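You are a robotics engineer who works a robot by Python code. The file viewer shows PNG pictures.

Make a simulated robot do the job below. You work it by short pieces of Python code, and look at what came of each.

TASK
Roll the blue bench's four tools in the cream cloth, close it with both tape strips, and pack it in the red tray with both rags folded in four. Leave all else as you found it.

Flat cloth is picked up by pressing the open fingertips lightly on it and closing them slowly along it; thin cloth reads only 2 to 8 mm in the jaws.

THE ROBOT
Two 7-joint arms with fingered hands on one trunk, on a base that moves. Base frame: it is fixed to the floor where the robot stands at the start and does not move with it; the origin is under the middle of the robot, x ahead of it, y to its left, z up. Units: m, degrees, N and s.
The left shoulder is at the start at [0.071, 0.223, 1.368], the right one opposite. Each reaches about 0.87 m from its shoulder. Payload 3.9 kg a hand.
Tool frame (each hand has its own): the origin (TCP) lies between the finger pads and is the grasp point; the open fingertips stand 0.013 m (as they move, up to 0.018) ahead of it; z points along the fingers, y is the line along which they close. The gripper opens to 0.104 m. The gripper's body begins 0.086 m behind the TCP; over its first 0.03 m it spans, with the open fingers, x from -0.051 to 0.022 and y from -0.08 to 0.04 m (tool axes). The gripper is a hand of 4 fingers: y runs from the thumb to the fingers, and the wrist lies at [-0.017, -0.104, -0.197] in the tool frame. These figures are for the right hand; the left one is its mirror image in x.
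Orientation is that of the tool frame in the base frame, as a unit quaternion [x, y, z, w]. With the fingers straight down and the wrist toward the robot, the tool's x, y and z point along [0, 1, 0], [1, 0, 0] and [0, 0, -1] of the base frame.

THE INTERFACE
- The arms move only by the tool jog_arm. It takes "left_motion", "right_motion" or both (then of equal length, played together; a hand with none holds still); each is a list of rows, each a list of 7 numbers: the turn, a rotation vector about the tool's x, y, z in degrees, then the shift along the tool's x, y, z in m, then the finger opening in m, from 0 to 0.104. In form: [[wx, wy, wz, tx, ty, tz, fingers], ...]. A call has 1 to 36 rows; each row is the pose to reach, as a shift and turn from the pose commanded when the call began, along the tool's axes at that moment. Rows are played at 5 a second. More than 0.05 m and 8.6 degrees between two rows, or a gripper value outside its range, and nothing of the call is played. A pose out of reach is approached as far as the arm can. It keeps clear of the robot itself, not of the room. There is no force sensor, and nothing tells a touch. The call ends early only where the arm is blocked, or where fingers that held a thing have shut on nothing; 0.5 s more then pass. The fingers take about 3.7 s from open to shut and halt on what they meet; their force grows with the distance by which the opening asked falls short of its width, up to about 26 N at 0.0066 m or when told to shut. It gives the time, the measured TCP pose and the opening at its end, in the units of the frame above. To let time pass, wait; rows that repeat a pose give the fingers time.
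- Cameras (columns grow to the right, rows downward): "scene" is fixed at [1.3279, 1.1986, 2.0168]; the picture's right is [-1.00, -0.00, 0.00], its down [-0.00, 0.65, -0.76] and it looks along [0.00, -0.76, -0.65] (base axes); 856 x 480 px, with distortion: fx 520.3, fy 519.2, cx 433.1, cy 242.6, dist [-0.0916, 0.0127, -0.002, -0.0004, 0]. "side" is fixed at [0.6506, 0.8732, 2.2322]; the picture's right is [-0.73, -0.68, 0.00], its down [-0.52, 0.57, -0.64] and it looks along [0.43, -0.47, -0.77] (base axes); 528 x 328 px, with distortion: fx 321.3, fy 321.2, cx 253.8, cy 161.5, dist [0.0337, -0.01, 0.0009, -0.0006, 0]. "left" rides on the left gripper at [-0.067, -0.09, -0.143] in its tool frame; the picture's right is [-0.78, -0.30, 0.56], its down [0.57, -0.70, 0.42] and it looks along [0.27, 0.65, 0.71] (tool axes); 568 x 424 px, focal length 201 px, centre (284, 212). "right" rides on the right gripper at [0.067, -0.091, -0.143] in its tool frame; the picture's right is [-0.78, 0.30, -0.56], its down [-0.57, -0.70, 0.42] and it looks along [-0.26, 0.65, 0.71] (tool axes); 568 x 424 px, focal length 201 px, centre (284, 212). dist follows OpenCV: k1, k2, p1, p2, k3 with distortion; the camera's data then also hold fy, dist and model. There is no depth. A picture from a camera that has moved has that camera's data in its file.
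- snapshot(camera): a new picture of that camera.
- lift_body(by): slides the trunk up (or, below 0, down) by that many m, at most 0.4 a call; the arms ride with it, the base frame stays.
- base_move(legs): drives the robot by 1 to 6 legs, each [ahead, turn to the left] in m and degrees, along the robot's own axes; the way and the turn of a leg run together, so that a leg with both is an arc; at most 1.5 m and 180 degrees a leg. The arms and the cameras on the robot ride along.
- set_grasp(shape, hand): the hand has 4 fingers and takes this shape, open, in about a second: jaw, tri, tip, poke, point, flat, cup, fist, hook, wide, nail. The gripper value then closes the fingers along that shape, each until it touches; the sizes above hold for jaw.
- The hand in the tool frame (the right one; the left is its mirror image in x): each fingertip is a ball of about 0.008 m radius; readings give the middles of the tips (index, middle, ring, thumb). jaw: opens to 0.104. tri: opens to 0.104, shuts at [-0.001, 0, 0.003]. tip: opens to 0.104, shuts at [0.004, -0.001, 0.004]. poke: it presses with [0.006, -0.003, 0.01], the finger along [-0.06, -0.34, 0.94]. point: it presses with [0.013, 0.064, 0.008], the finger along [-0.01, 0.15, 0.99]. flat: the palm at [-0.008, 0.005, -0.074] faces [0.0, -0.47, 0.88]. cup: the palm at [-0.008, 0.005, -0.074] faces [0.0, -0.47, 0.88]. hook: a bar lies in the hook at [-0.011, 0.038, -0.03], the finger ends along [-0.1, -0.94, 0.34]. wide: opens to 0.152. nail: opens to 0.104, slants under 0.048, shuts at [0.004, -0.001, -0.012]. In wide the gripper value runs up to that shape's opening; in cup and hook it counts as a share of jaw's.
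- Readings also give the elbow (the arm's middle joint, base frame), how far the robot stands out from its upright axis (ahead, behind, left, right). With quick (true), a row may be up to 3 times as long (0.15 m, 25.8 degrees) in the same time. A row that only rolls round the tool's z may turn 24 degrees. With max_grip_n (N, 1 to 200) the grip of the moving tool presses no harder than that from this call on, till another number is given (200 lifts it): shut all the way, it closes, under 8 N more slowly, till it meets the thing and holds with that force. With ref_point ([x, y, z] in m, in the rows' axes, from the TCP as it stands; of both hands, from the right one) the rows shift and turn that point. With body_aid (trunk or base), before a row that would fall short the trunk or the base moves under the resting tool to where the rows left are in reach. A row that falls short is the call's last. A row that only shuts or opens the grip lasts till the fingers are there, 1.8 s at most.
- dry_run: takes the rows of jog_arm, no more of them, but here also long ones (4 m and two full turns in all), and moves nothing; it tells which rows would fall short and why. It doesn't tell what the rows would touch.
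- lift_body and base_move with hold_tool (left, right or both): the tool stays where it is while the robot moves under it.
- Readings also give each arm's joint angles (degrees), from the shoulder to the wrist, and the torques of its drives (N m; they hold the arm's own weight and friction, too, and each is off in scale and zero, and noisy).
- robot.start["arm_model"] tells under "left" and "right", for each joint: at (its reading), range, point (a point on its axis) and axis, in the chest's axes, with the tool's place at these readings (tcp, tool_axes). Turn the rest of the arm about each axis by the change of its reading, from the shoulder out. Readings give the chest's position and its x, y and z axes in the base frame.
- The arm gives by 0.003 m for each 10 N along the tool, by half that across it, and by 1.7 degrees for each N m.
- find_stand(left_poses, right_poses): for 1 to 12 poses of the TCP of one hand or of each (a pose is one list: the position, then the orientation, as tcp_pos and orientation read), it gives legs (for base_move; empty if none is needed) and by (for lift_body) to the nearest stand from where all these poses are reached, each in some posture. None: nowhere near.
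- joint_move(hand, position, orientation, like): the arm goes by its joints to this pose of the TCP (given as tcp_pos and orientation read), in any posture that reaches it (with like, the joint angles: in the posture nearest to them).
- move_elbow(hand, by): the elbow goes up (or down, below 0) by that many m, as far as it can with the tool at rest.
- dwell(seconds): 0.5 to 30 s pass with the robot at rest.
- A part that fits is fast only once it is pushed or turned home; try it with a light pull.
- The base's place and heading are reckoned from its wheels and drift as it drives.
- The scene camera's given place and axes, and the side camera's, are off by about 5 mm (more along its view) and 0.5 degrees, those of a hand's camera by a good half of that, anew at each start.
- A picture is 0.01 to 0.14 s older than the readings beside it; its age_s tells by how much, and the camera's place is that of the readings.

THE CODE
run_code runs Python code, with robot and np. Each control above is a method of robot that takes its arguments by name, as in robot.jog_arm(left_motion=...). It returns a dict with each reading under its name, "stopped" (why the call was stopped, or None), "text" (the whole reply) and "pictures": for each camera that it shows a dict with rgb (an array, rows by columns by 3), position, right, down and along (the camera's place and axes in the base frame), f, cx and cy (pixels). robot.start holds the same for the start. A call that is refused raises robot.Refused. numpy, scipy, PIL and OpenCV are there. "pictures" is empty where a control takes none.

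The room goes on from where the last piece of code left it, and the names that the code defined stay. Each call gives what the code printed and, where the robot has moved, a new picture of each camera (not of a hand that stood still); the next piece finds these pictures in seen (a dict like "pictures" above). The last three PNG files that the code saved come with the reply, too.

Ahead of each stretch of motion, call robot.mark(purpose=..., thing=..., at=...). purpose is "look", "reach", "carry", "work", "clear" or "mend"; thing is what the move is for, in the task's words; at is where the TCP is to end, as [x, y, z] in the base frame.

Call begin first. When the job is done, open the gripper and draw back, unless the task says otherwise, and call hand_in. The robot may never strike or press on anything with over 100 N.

Request:
begin()

```text
The code runs in /workdir/runs/start0.
clock: 0.0
left_tcp_pos: [0.4809, 0.1584, 1.0837]
left_orientation: [0.706, 0.708, -0.001, -0.003]
left_finger_gap: 0.1037
left_shape: jaw
left_fingertips: [[-0.0121, 0.0588, 0.0023], [0.0109, 0.0602, 0.0045], [0.036, 0.0596, -0.0004], [0.0005, -0.0601, 0.0008]]
left_joint angles: [1.9, 10.8, -23.1, 130.5, -5.2, -94.7, 25.0]
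left_joint torques: [7.44, -1.11, 2.24, 6.77, -0.85, 0.67, 0.02]
left_elbow: [0.108, 0.2659, 1.0829]
right_tcp_pos: [0.4617, -0.2613, 0.9917]
right_orientation: [0.706, 0.708, 0.001, -0.003]
right_finger_gap: 0.1037
right_shape: jaw
right_fingertips: [[0.0124, 0.059, 0.0028], [-0.0103, 0.06, 0.0037], [-0.0344, 0.0581, 0.0001], [-0.0003, -0.06, 0.001]]
right_joint angles: [-13.8, 21.1, -11.9, 127.3, 7.1, -73.2, 19.0]
right_joint torques: [6.1, 3.0, 2.85, 7.65, -0.96, 0.69, 0.04]
right_elbow: [0.024, -0.3209, 1.0977]
trunk travel left (down, up): [-0.821, 0.119]
robot x, y, heading: [0.0049, -0.0003, 0.4]
stands out: [0.56, 0.24, 0.33, 0.39]
chest position: [0.0003, -0.0001, 1.3678]
chest axes: [[1.0, 0.0, -0.0001], [0.0, 1.0, 0.0], [0.0001, 0.0, 1.0]]
at 0 s; pictures: scene, right, left, side
```

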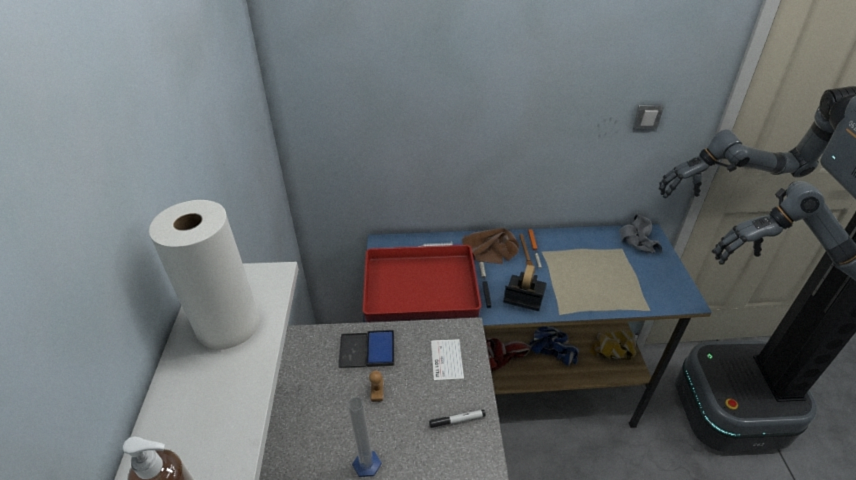

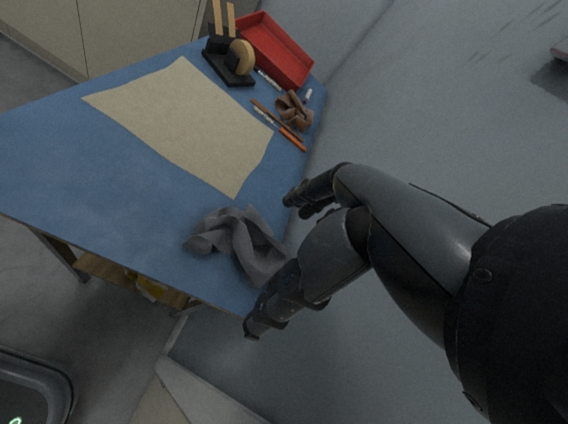

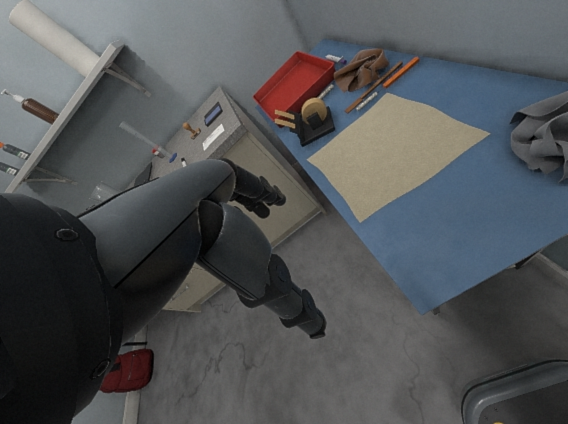

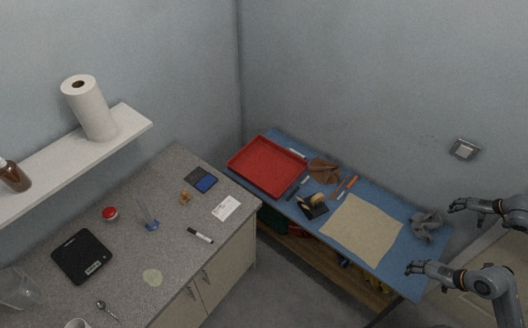

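```python
import numpy as np, cv2, os, json
from PIL import Image
print(os.getcwd(), os.listdir('.'))
S=robot.start
print([k for k in S.keys()])
for k,p in S['pictures'].items():
    print(k,{a:(b if a!='rgb' else b.shape) for a,b in p.items()})
def crop(p,box,s,name):
    im=Image.fromarray(p['rgb'] if isinstance(p,dict) else p).crop(box)
    im=im.resize((int(im.width*s),int(im.height*s)),Image.BICUBIC); im.save(name); return im
P=S['pictures']
crop(P['scene'],(350,195,730,345),4,'a.png')
crop(P['right'],(170,0,340,170),6,'b.png')
crop(P['left'],(240,30,440,180),6,'c.png')
print(json.dumps(S['arm_model'],default=str))
```

```text
/workdir/runs/start0 ['now.json', '.link', '.new', '.mark', '.shown', 'printed.txt', 'pics']
['stopped', 'text', 'clock', 'left_tcp_pos', 'left_orientation', 'left_finger_gap', 'left_shape', 'left_fingertips', 'left_joint angles', 'left_joint torques', 'left_elbow', 'right_tcp_pos', 'right_orientation', 'right_finger_gap', 'right_shape', 'right_fingertips', 'right_joint angles', 'right_joint torques', 'right_elbow', 'trunk travel left (down, up)', 'robot x, y, heading', 'stands out', 'chest position', 'chest axes', 'pictures', 'arm_model']
scene {'position': array([1.3279, 1.1986, 2.0168]), 'right': array([-1.    , -0.0014,  0.    ]), 'down': array([-0.0009,  0.6516, -0.7586]), 'along': array([ 0.0011, -0.7586, -0.6516]), 'f': 520.3, 'cx': 433.1, 'cy': 242.6, 'fy': 519.2, 'dist': array([-0.0916,  0.0127, -0.002 , -0.0004,  0.    ]), 'model': 'radial', 'age_s': 0.098, 'rgb': (480, 856, 3)}
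right {'position': array([ 0.3705, -0.1957,  1.136 ]), 'right': array([ 0.2994, -0.778 ,  0.5523]), 'down': array([-0.7017, -0.5718, -0.4251]), 'along': array([ 0.6465, -0.2602, -0.7171]), 'f': 201.0, 'cx': 284.0, 'cy': 212.0, 'age_s': 0.037, 'rgb': (424, 568, 3)}
left {'position': array([0.3912, 0.0913, 1.2278]), 'right': array([-0.2978, -0.7742, -0.5585]), 'down': array([-0.7044,  0.5731, -0.4189]), 'along': array([ 0.6444,  0.2687, -0.716 ]), 'f': 201.0, 'cx': 284.0, 'cy': 212.0, 'age_s': 0.041, 'rgb': (424, 568, 3)}
side {'position': array([0.6506, 0.8732, 2.2322]), 'right': array([-0.7341, -0.6791,  0.    ]), 'down': array([-0.5239,  0.5664, -0.6361]), 'along': array([ 0.432 , -0.467 , -0.7716]), 'f': 321.3, 'cx': 253.8, 'cy': 161.5, 'fy': 321.2, 'dist': array([ 0.0337, -0.01  ,  0.0009, -0.0006,  0.    ]), 'model': 'radial', 'age_s': 0.045, 'rgb': (328, 528, 3)}
{"left": {"at": [1.93, 10.84, -23.05, 130.45, -5.21, -94.66, 24.96], "range": [[-66.0, 170.0], [-23.0, 147.0], [-147.0, 147.0], [2.0, 144.0], [-164.0, 164.0], [-115.0, 115.0], [-172.0, 172.0]], "point": [[0.0698, 0.1536, 0.0001], [0.0705, 0.2231, 0.0001], [0.0734, 0.2394, -0.0851], [0.1076, 0.2657, -0.2851], [0.1999, 0.2164, -0.2424], [0.3775, 0.1745, -0.0868], [0.4104, 0.1747, -0.1309]], "axis": [[0.0, -0.9553, -0.2955], [0.9994, -0.0099, 0.0322], [-0.0335, -0.1879, 0.9816], [-0.3948, -0.8998, -0.1858], [-0.6769, 0.4216, -0.6034], [-0.3367, -0.9063, -0.2555], [-0.5973, -0.0042, 0.802]], "slides": [false, false, false, false, false, false, false], "tcp": [0.4809, 0.1586, -0.284], "tool_axes": [[-0.0019, 1.0, 0.0037], [1.0, 0.002, -0.0056], [-0.0056, 0.0037, -1.0]]}, "right": {"at": [-13.82, 21.14, -11.9, 127.27, 7.12, -73.16, 18.96], "range": [[-66.0, 170.0], [-23.0, 147.0], [-147.0, 147.0], [2.0, 144.0], [-164.0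, 164.0], [-115.0, 115.0], [-172.0, 172.0]], "point": [[0.0698, -0.1535, 0.0001], [0.0649, -0.2228, 0.0007], [0.0443, -0.2534, -0.0779], [0.0242, -0.321, -0.2699], [0.1336, -0.2931, -0.2628], [0.3578, -0.2792, -0.1789], [0.3907, -0.2789, -0.2229]], "axis": [[0.0, -0.9553, 0.2956], [-0.9711, 0.0706, 0.2281], [-0.2383, -0.3522, -0.9051], [0.2164, -0.9278, 0.304], [0.8977, 0.3115, 0.3115], [0.2623, -0.9461, 0.19], [0.5988, 0.0051, -0.8009]], "slides": [false, false, false, false, false, false, false], "tcp": [0.4615, -0.2612, -0.3757], "tool_axes": [[-0.0022, 1.0, 0.0048], [1.0, 0.0022, -0.0038], [-0.0038, 0.0048, -1.0]]}}
at 0 s; pictures: a.png, b.png, c.png
```

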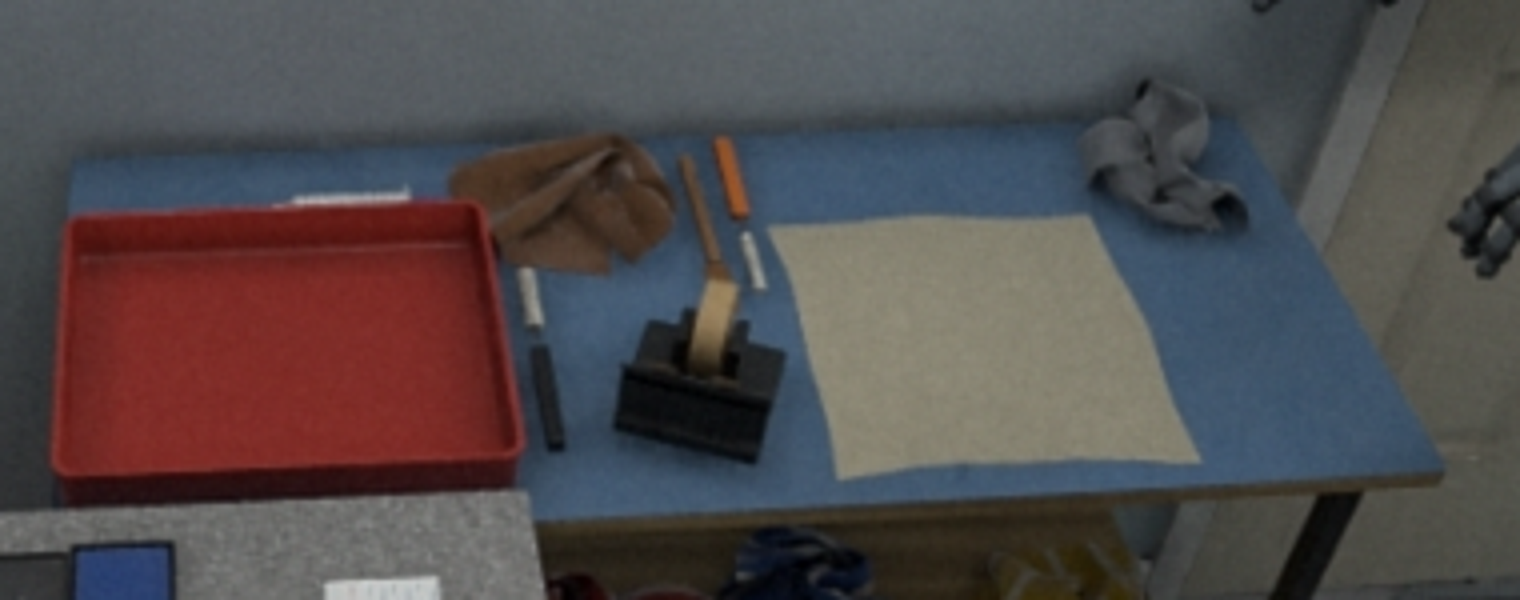

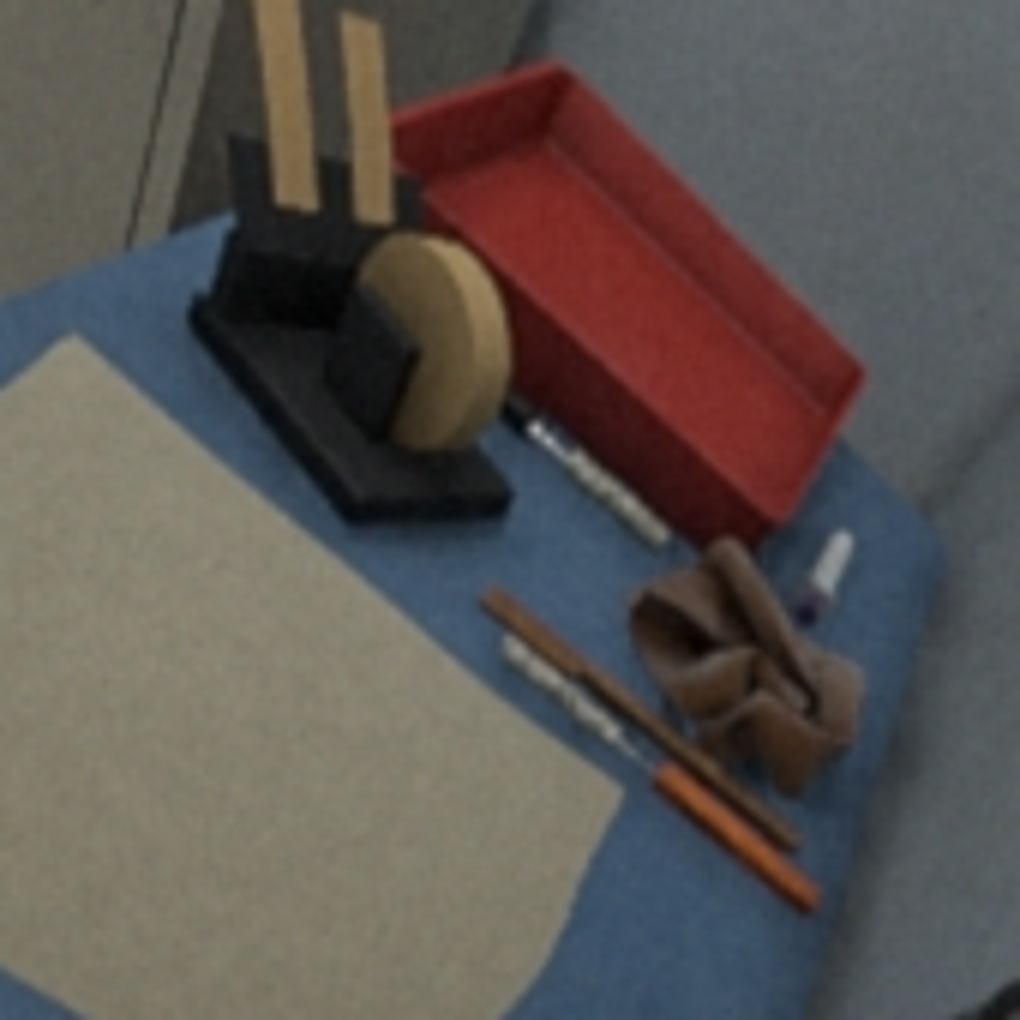

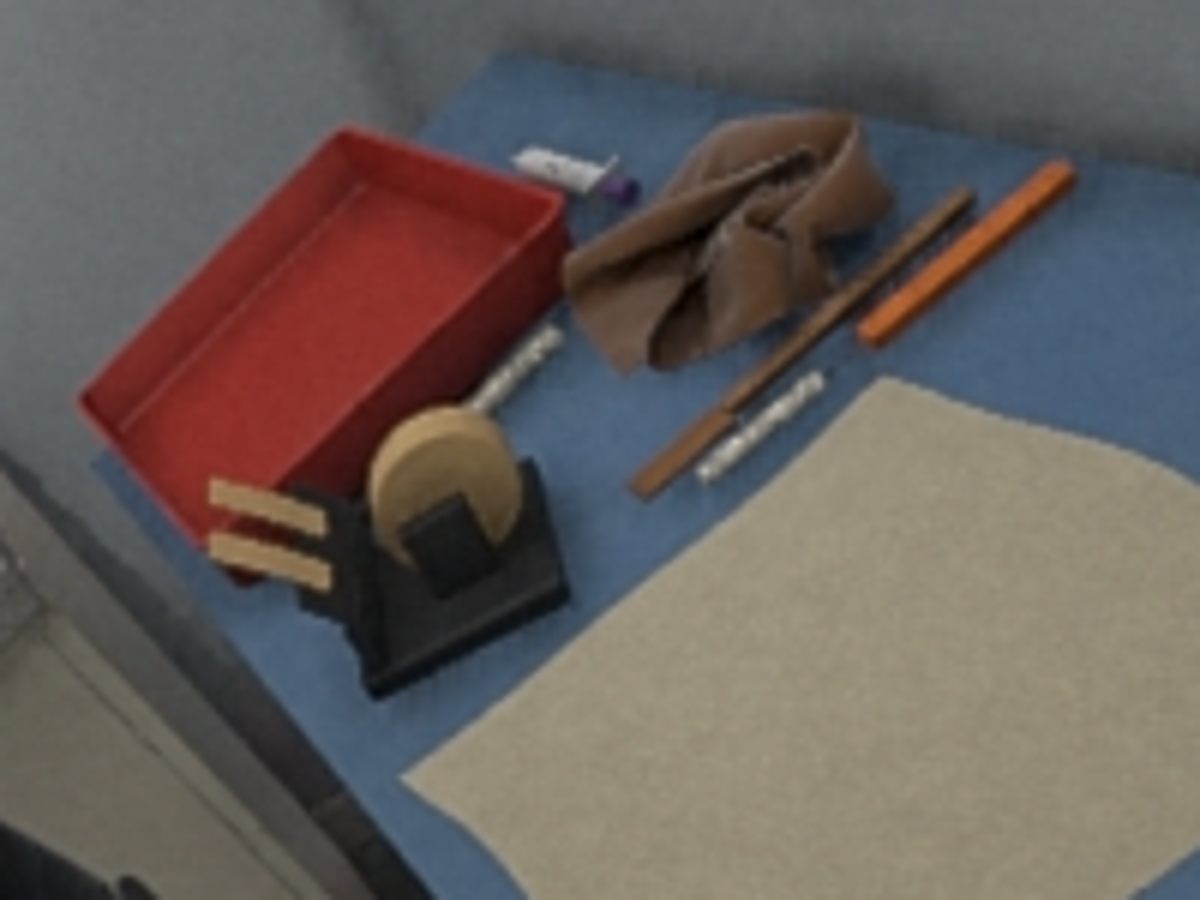

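```python
from scipy.spatial.transform import Rotation as Rot
def ray(p,u,v):
    if 'dist' in p:
        K=np.array([[p['f'],0,p['cx']],[0,p['fy'],p['cy']],[0,0,1]])
        x,y=cv2.undistortPoints(np.array([[[u,v]]],float),K,np.array(p['dist']))[0,0]
    else:
        x=(u-p['cx'])/p['f'];y=(v-p['cy'])/p['f']
    d=x*np.array(p['right'])+y*np.array(p['down'])+np.array(p['along'])
    return np.array(p['position']),d/np.linalg.norm(d)
def proj(p,X):
    X=np.asarray(X,float);D=X-np.array(p['position'])
    z=D@np.array(p['along']);x=D@np.array(p['right'])/z;y=D@np.array(p['down'])/z
    if 'dist' in p:
        k1,k2,p1,p2,k3=p['dist'];r2=x*x+y*y;f=1+k1*r2+k2*r2*r2+k3*r2**3
        x,y=x*f+2*p1*x*y+p2*(r2+2*x*x),y*f+p1*(r2+2*y*y)+2*p2*x*y
    u=p['f']*x+p['cx'];v=p.get('fy',p['f'])*y+p['cy']
    u=np.where(z>0.005,u,-1e4);v=np.where(z>0.005,v,-1e4)
    return np.stack([u,v],-1)
def onz(p,u,v,z):
    o,d=ray(p,u,v);return o+d*(z-o[2])/d[2]
def tri(*obs):
    A=np.zeros((3,3));b=np.zeros(3);R=[]
    for p,u,v in obs:
        o,d=ray(p,u,v);M=np.eye(3)-np.outer(d,d);A+=M;b+=M@o;R.append((o,M))
    X=np.linalg.solve(A,b)
    return X.round(4),[round(float(np.linalg.norm(M@(X-o))),4) for o,M in R]
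np.set_printoptions(precision=4,suppress=True,linewidth=160)
sc,ri,le,si=P['scene'],P['right'],P['left'],P['side']
print(tri((sc,350+768/4,195+228/4),(ri,170+622/6,790/6),(le,240+882/6,30+378/6)))
print(tri((sc,350+838/4,195+478/4),(ri,170+76/6,335/6),(le,240+402/6,30+777/6)))
print(tri((sc,350+1200/4,195+461/4),(ri,81,98),(le,361,222)))
print(tri((sc,350+1090/4,195+215/4),(ri,234,199),(le,490,133)))
print(tri((sc,350+1443/4,195+470/4),(le,421,315)))
crop(si,(215,115,465,310),6,'a.png')
crop(ri,(160,170,320,330),6,'b.png')
crop(le,(440,60,568,220),6,'c.png')
```

```text
(array([ 0.938 , -0.1906,  0.7768]), [0.0019, 0.0008, 0.0025])
(array([0.9276, 0.111 , 0.7791]), [0.0035, 0.0019, 0.0032])
(array([0.6272, 0.0934, 0.7789]), [0.0035, 0.0038, 0.0027])
(array([ 0.6383, -0.2091,  0.7776]), [0.0006, 0.0006, 0.0003])
(array([0.4221, 0.101 , 0.7706]), [0.0037, 0.0037])
at 0 s; pictures: a.png, b.png, c.png
```

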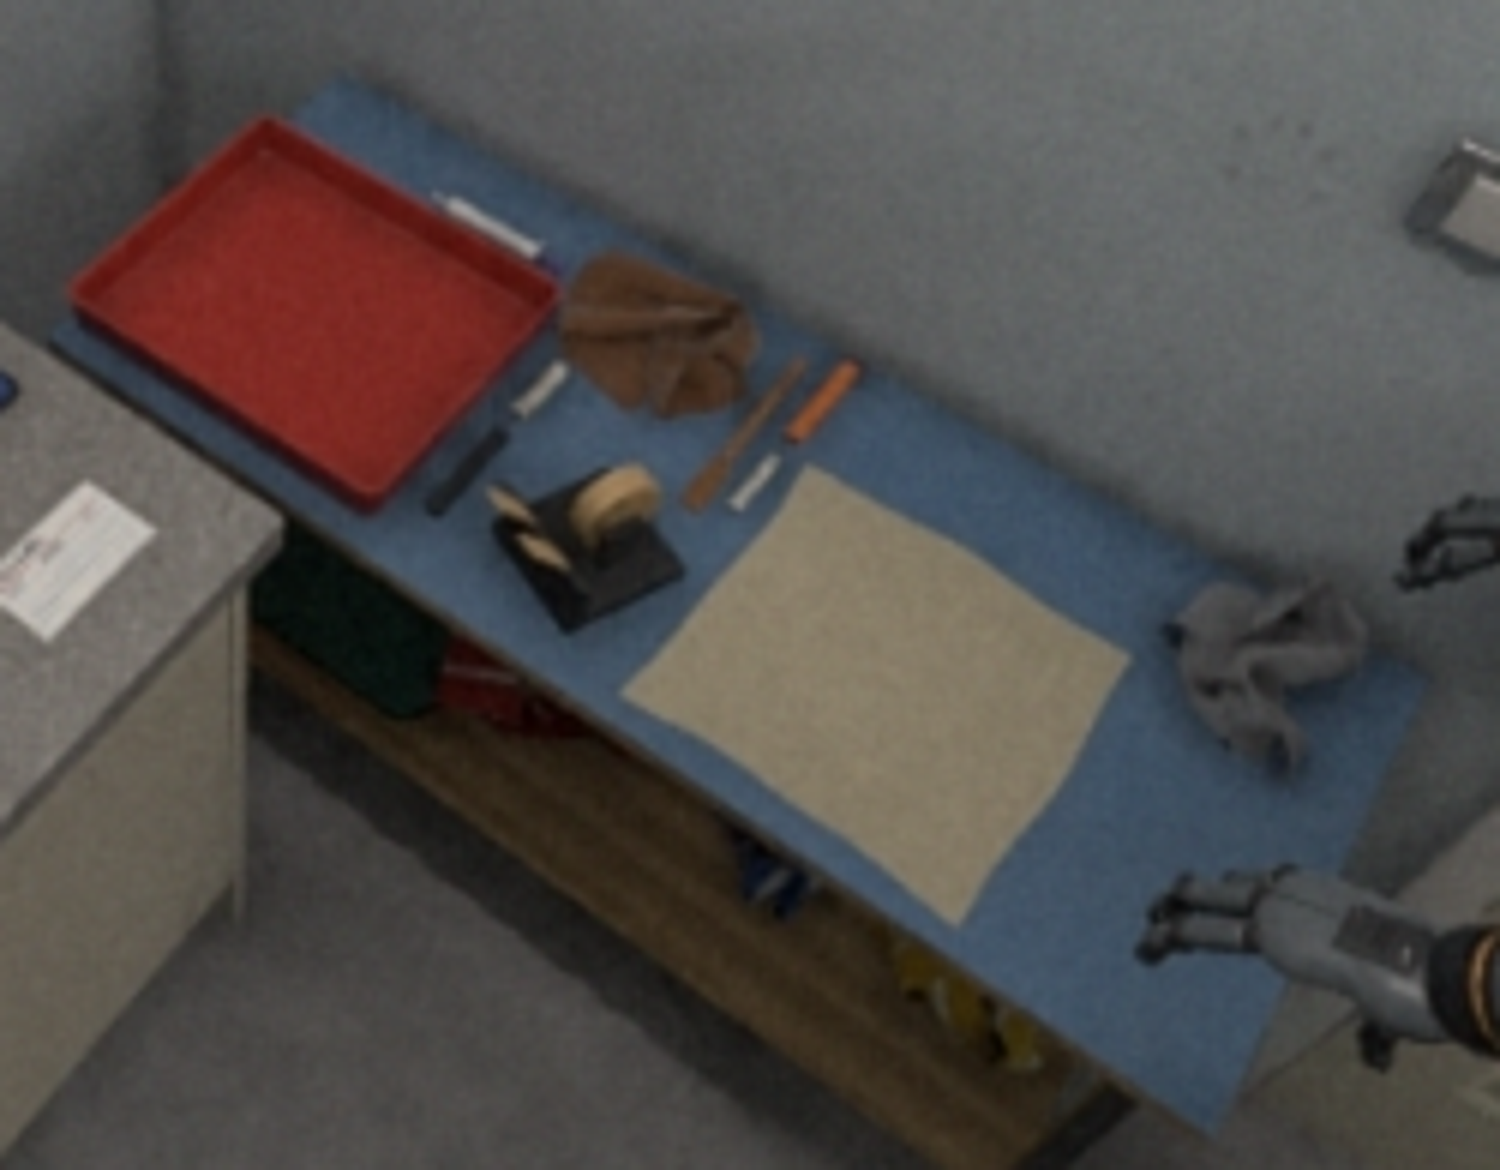

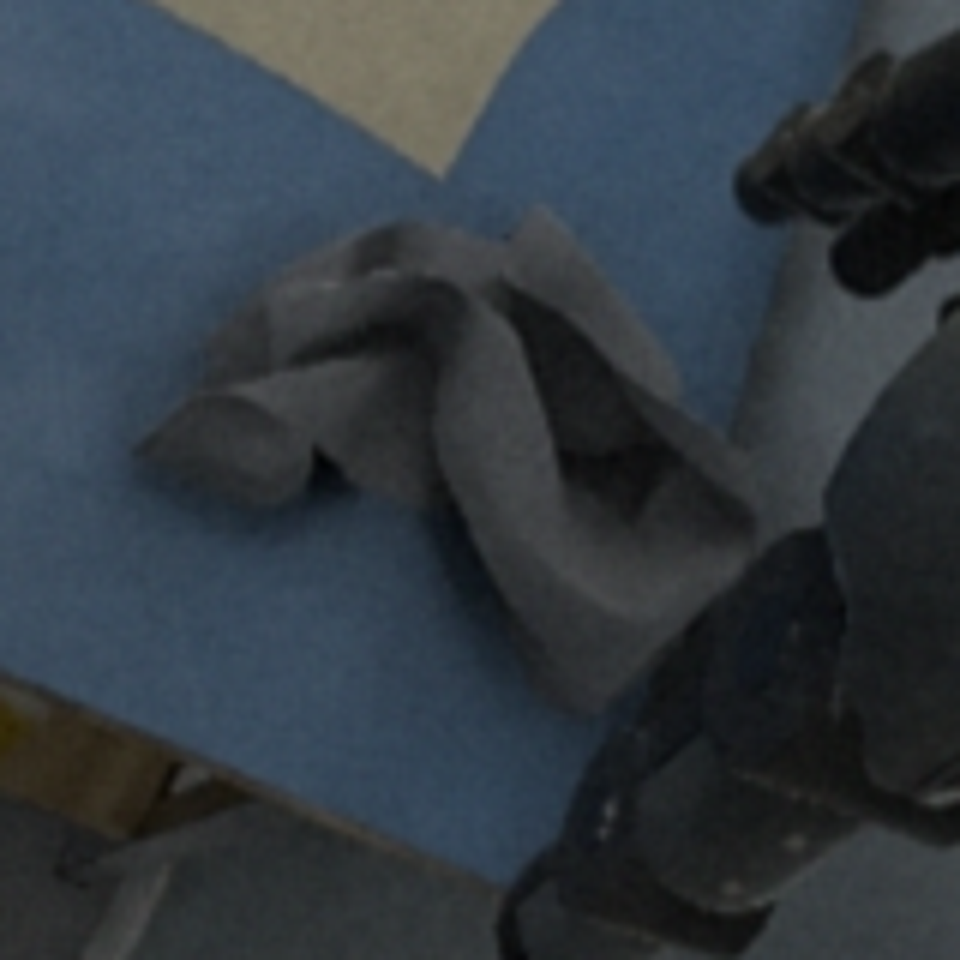

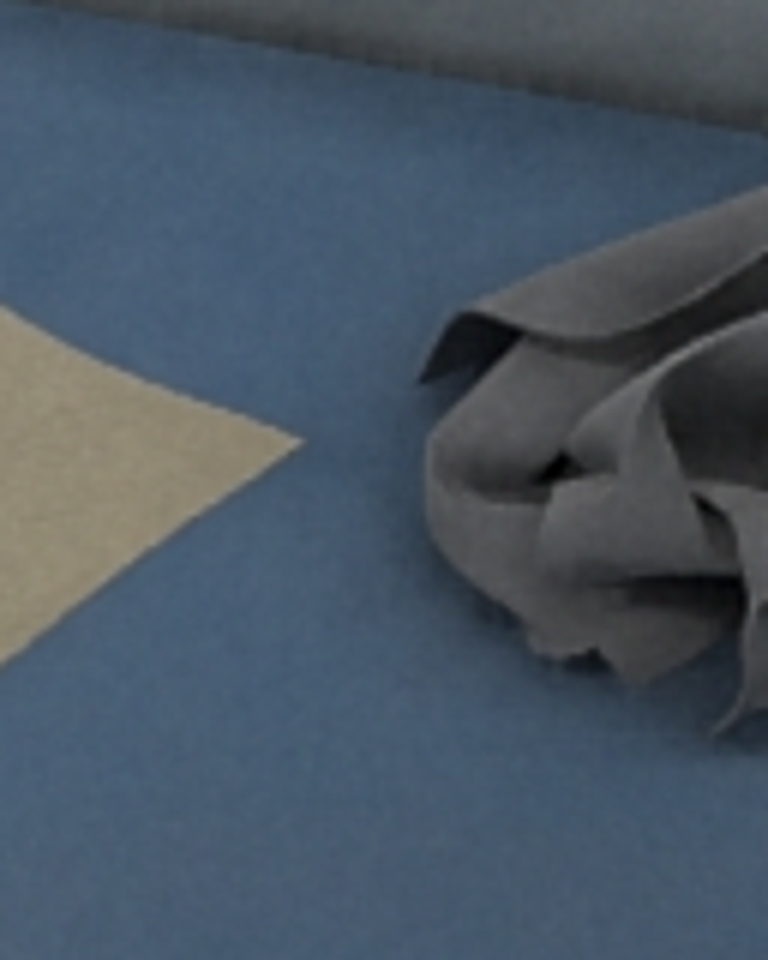

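```python
ZT=0.777
def snap(cam,n=4):
    acc=None
    for i in range(n):
        r=robot.snapshot(camera=cam);p=r['pictures'][cam]
        acc=p['rgb'].astype(float) if acc is None else acc+p['rgb']
    p=dict(p);p['rgb']=(acc/n).round().astype(np.uint8);return p
def gam(a,g=0.7):
    return (255*(a/255.)**g).astype(np.uint8)
def ortho(p,xr,yr,z=None,res=0.001,name=None,grid=0.05,g=0.75,marks=()):
    # picture: right = -x ... as seen from the bench front (+y side): right=-x, down=+y
    z=ZT if z is None else z
    xs=np.arange(xr[1],xr[0],-res);ys=np.arange(yr[0],yr[1],res)
    X,Y=np.meshgrid(xs,ys);uv=proj(p,np.stack([X,Y,np.full_like(X,z)],-1)).astype(np.float32)
    im=cv2.remap(gam(p['rgb'],g),uv[...,0],uv[...,1],cv2.INTER_CUBIC).copy()
    if grid:
        ov=im.copy()
        for x in np.arange(np.ceil(xr[0]/grid)*grid,xr[1],grid):
            c=int(round((xr[1]-x)/res));cv2.line(ov,(c,0),(c,im.shape[0]),(255,255,0),1)
        for y in np.arange(np.ceil(yr[0]/grid)*grid,yr[1],grid):
            c=int(round((y-yr[0])/res));cv2.line(ov,(0,c),(im.shape[1],c),(255,255,0),1)
        im=cv2.addWeighted(ov,0.25,im,0.75,0)
        for x in np.arange(np.ceil(xr[0]/grid)*grid,xr[1],grid):
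            c=int(round((xr[1]-x)/res));cv2.putText(im,'%.2f'%x,(c-15,12),0,0.4,(255,255,0),1)
        for y in np.arange(np.ceil(yr[0]/grid)*grid,yr[1],grid):
            c=int(round((y-yr[0])/res));cv2.putText(im,'%.2f'%y,(0,c+4),0,0.4,(255,255,0),1)
    for m in marks:
        cv2.circle(im,(int(round((xr[1]-m[0])/res)),int(round((m[1]-yr[0])/res))),4,(255,0,255),1)
    if name: Image.fromarray(im).save(name)
    return im
sc=snap('scene',8);si=snap('side',8);le=snap('left',8);ri=snap('right',8)
P0=dict(sc=sc,si=si,le=le,ri=ri)
ortho(sc,(0.35,1.7),(-0.45,0.3),name='a.png')
ortho(si,(0.35,1.7),(-0.45,0.3),name='b.png')
ortho(le,(0.35,1.7),(-0.45,0.3),name='c.png')
print(robot.snapshot(camera='side')['text'])
```

```text
taken
at 0 s; pictures: a.png, b.png, c.png
```

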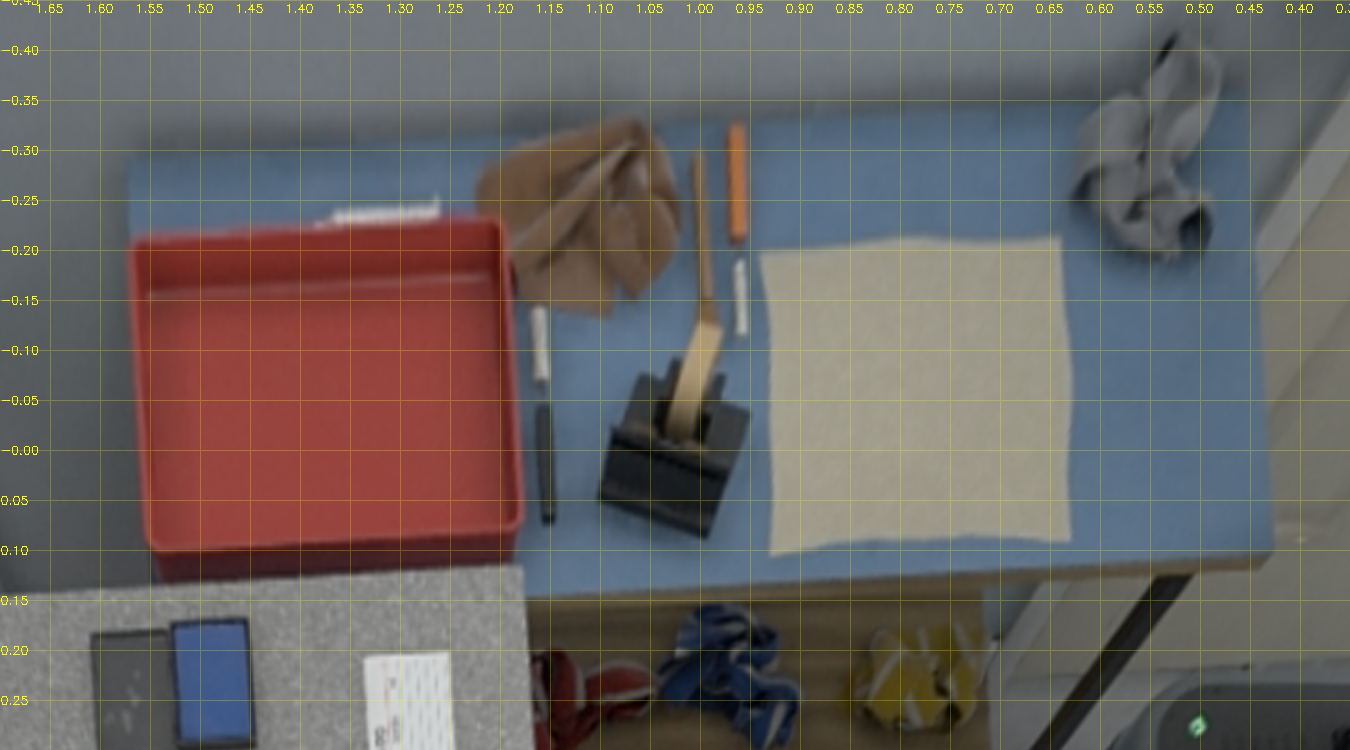

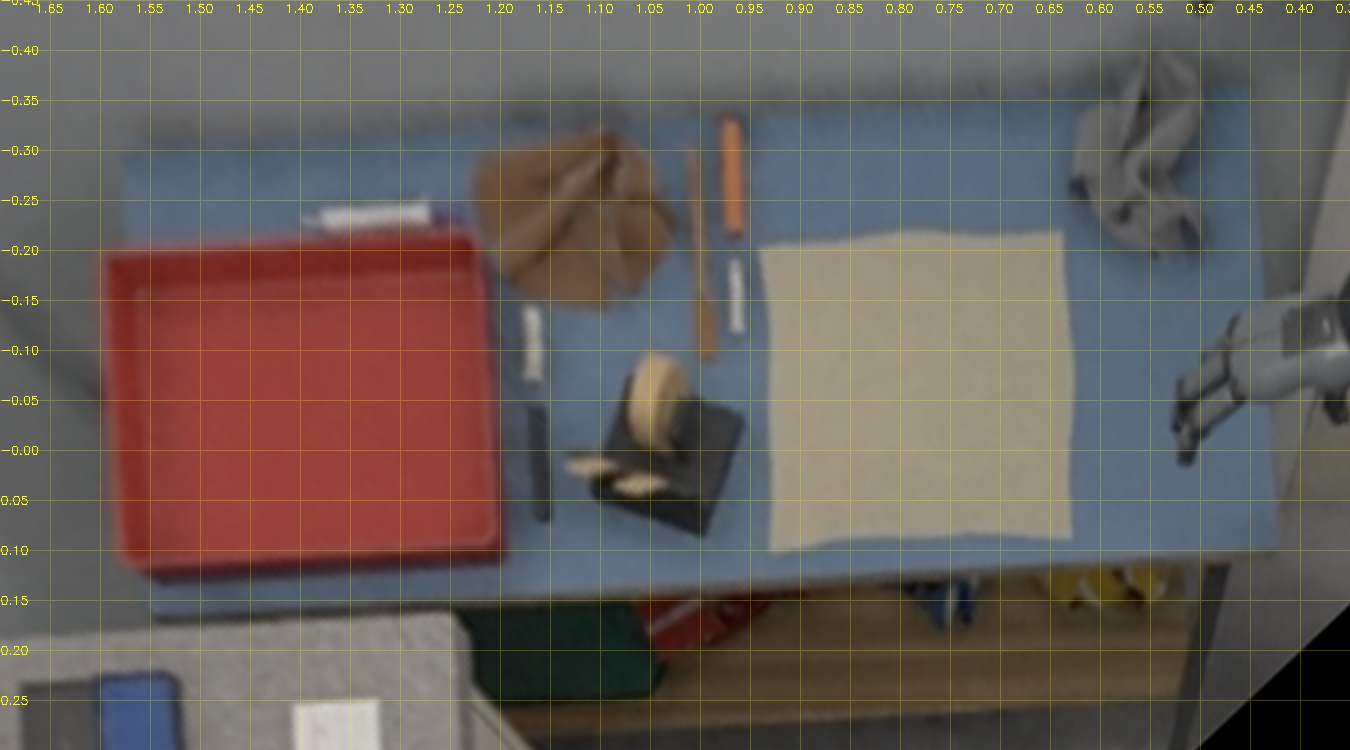

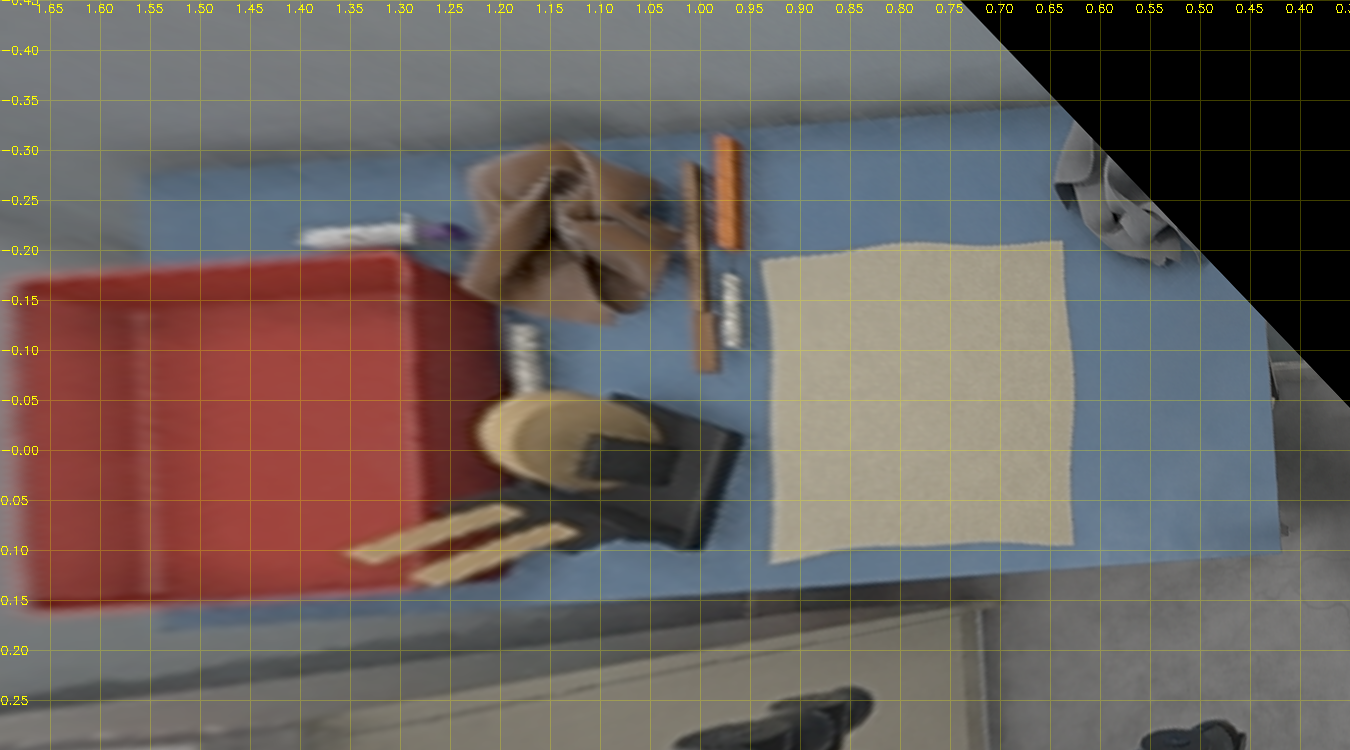

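```python
a=ortho(sc,(-0.5,1.7),(-0.6,1.4),z=0.0,res=0.003,grid=0.2)
b=ortho(le,(-0.5,1.7),(-0.6,1.4),z=0.0,res=0.003,grid=0.2)
Image.fromarray(np.hstack([a,b])).save('a.png')
crop(gam(sc['rgb']),(560,60,856,480),3,'b.png')
crop(gam(le['rgb']),(0,0,568,424),2.5,'c.png')
print('counter corner',tri((sc,481,318),(si,261.5,200.5),(le,220,87)))
print('counter foot',onz(si,255,268,0),onz(le,330,210,0))
print('bench leg',onz(sc,633,426,0),onz(le,436,312,0),onz(ri,84,279,0))
for zz in (0.2,0.25,0.3):
    print(zz,[onz(sc,u,v,zz) for u,v in [(690,352),(712,428),(812,420)]],onz(le,465,400,zz),onz(ri,70,385,zz))
```

```text
counter corner (array([1.1942, 0.2465, 0.9897]), [0.0441, 0.0308, 0.0653])
counter foot [1.2334 0.2305 0.    ] [1.2441 0.2168 0.    ]
bench leg [0.4706 0.0631 0.    ] [0.4539 0.0625 0.    ] [0.463  0.0651 0.    ]
0.2 [array([ 0.1993, -0.1756,  0.2   ]), array([0.2429, 0.1952, 0.2   ]), array([-0.1902,  0.1799,  0.2   ])] [0.2109 0.1599 0.2   ] [ 0.2158 -0.1531  0.2   ]
0.25 [array([ 0.2304, -0.1378,  0.25  ]), array([0.2727, 0.2228, 0.25  ]), array([-0.1484,  0.2079,  0.25  ])] [0.2196 0.1566 0.25  ] [ 0.224  -0.1554  0.25  ]
0.3 [array([ 0.2614, -0.1   ,  0.3   ]), array([0.3026, 0.2505, 0.3   ]), array([-0.1067,  0.236 ,  0.3   ])] [0.2284 0.1533 0.3   ] [ 0.2323 -0.1577  0.3   ]
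at 0 s; pictures: a.png, b.png, c.png
```

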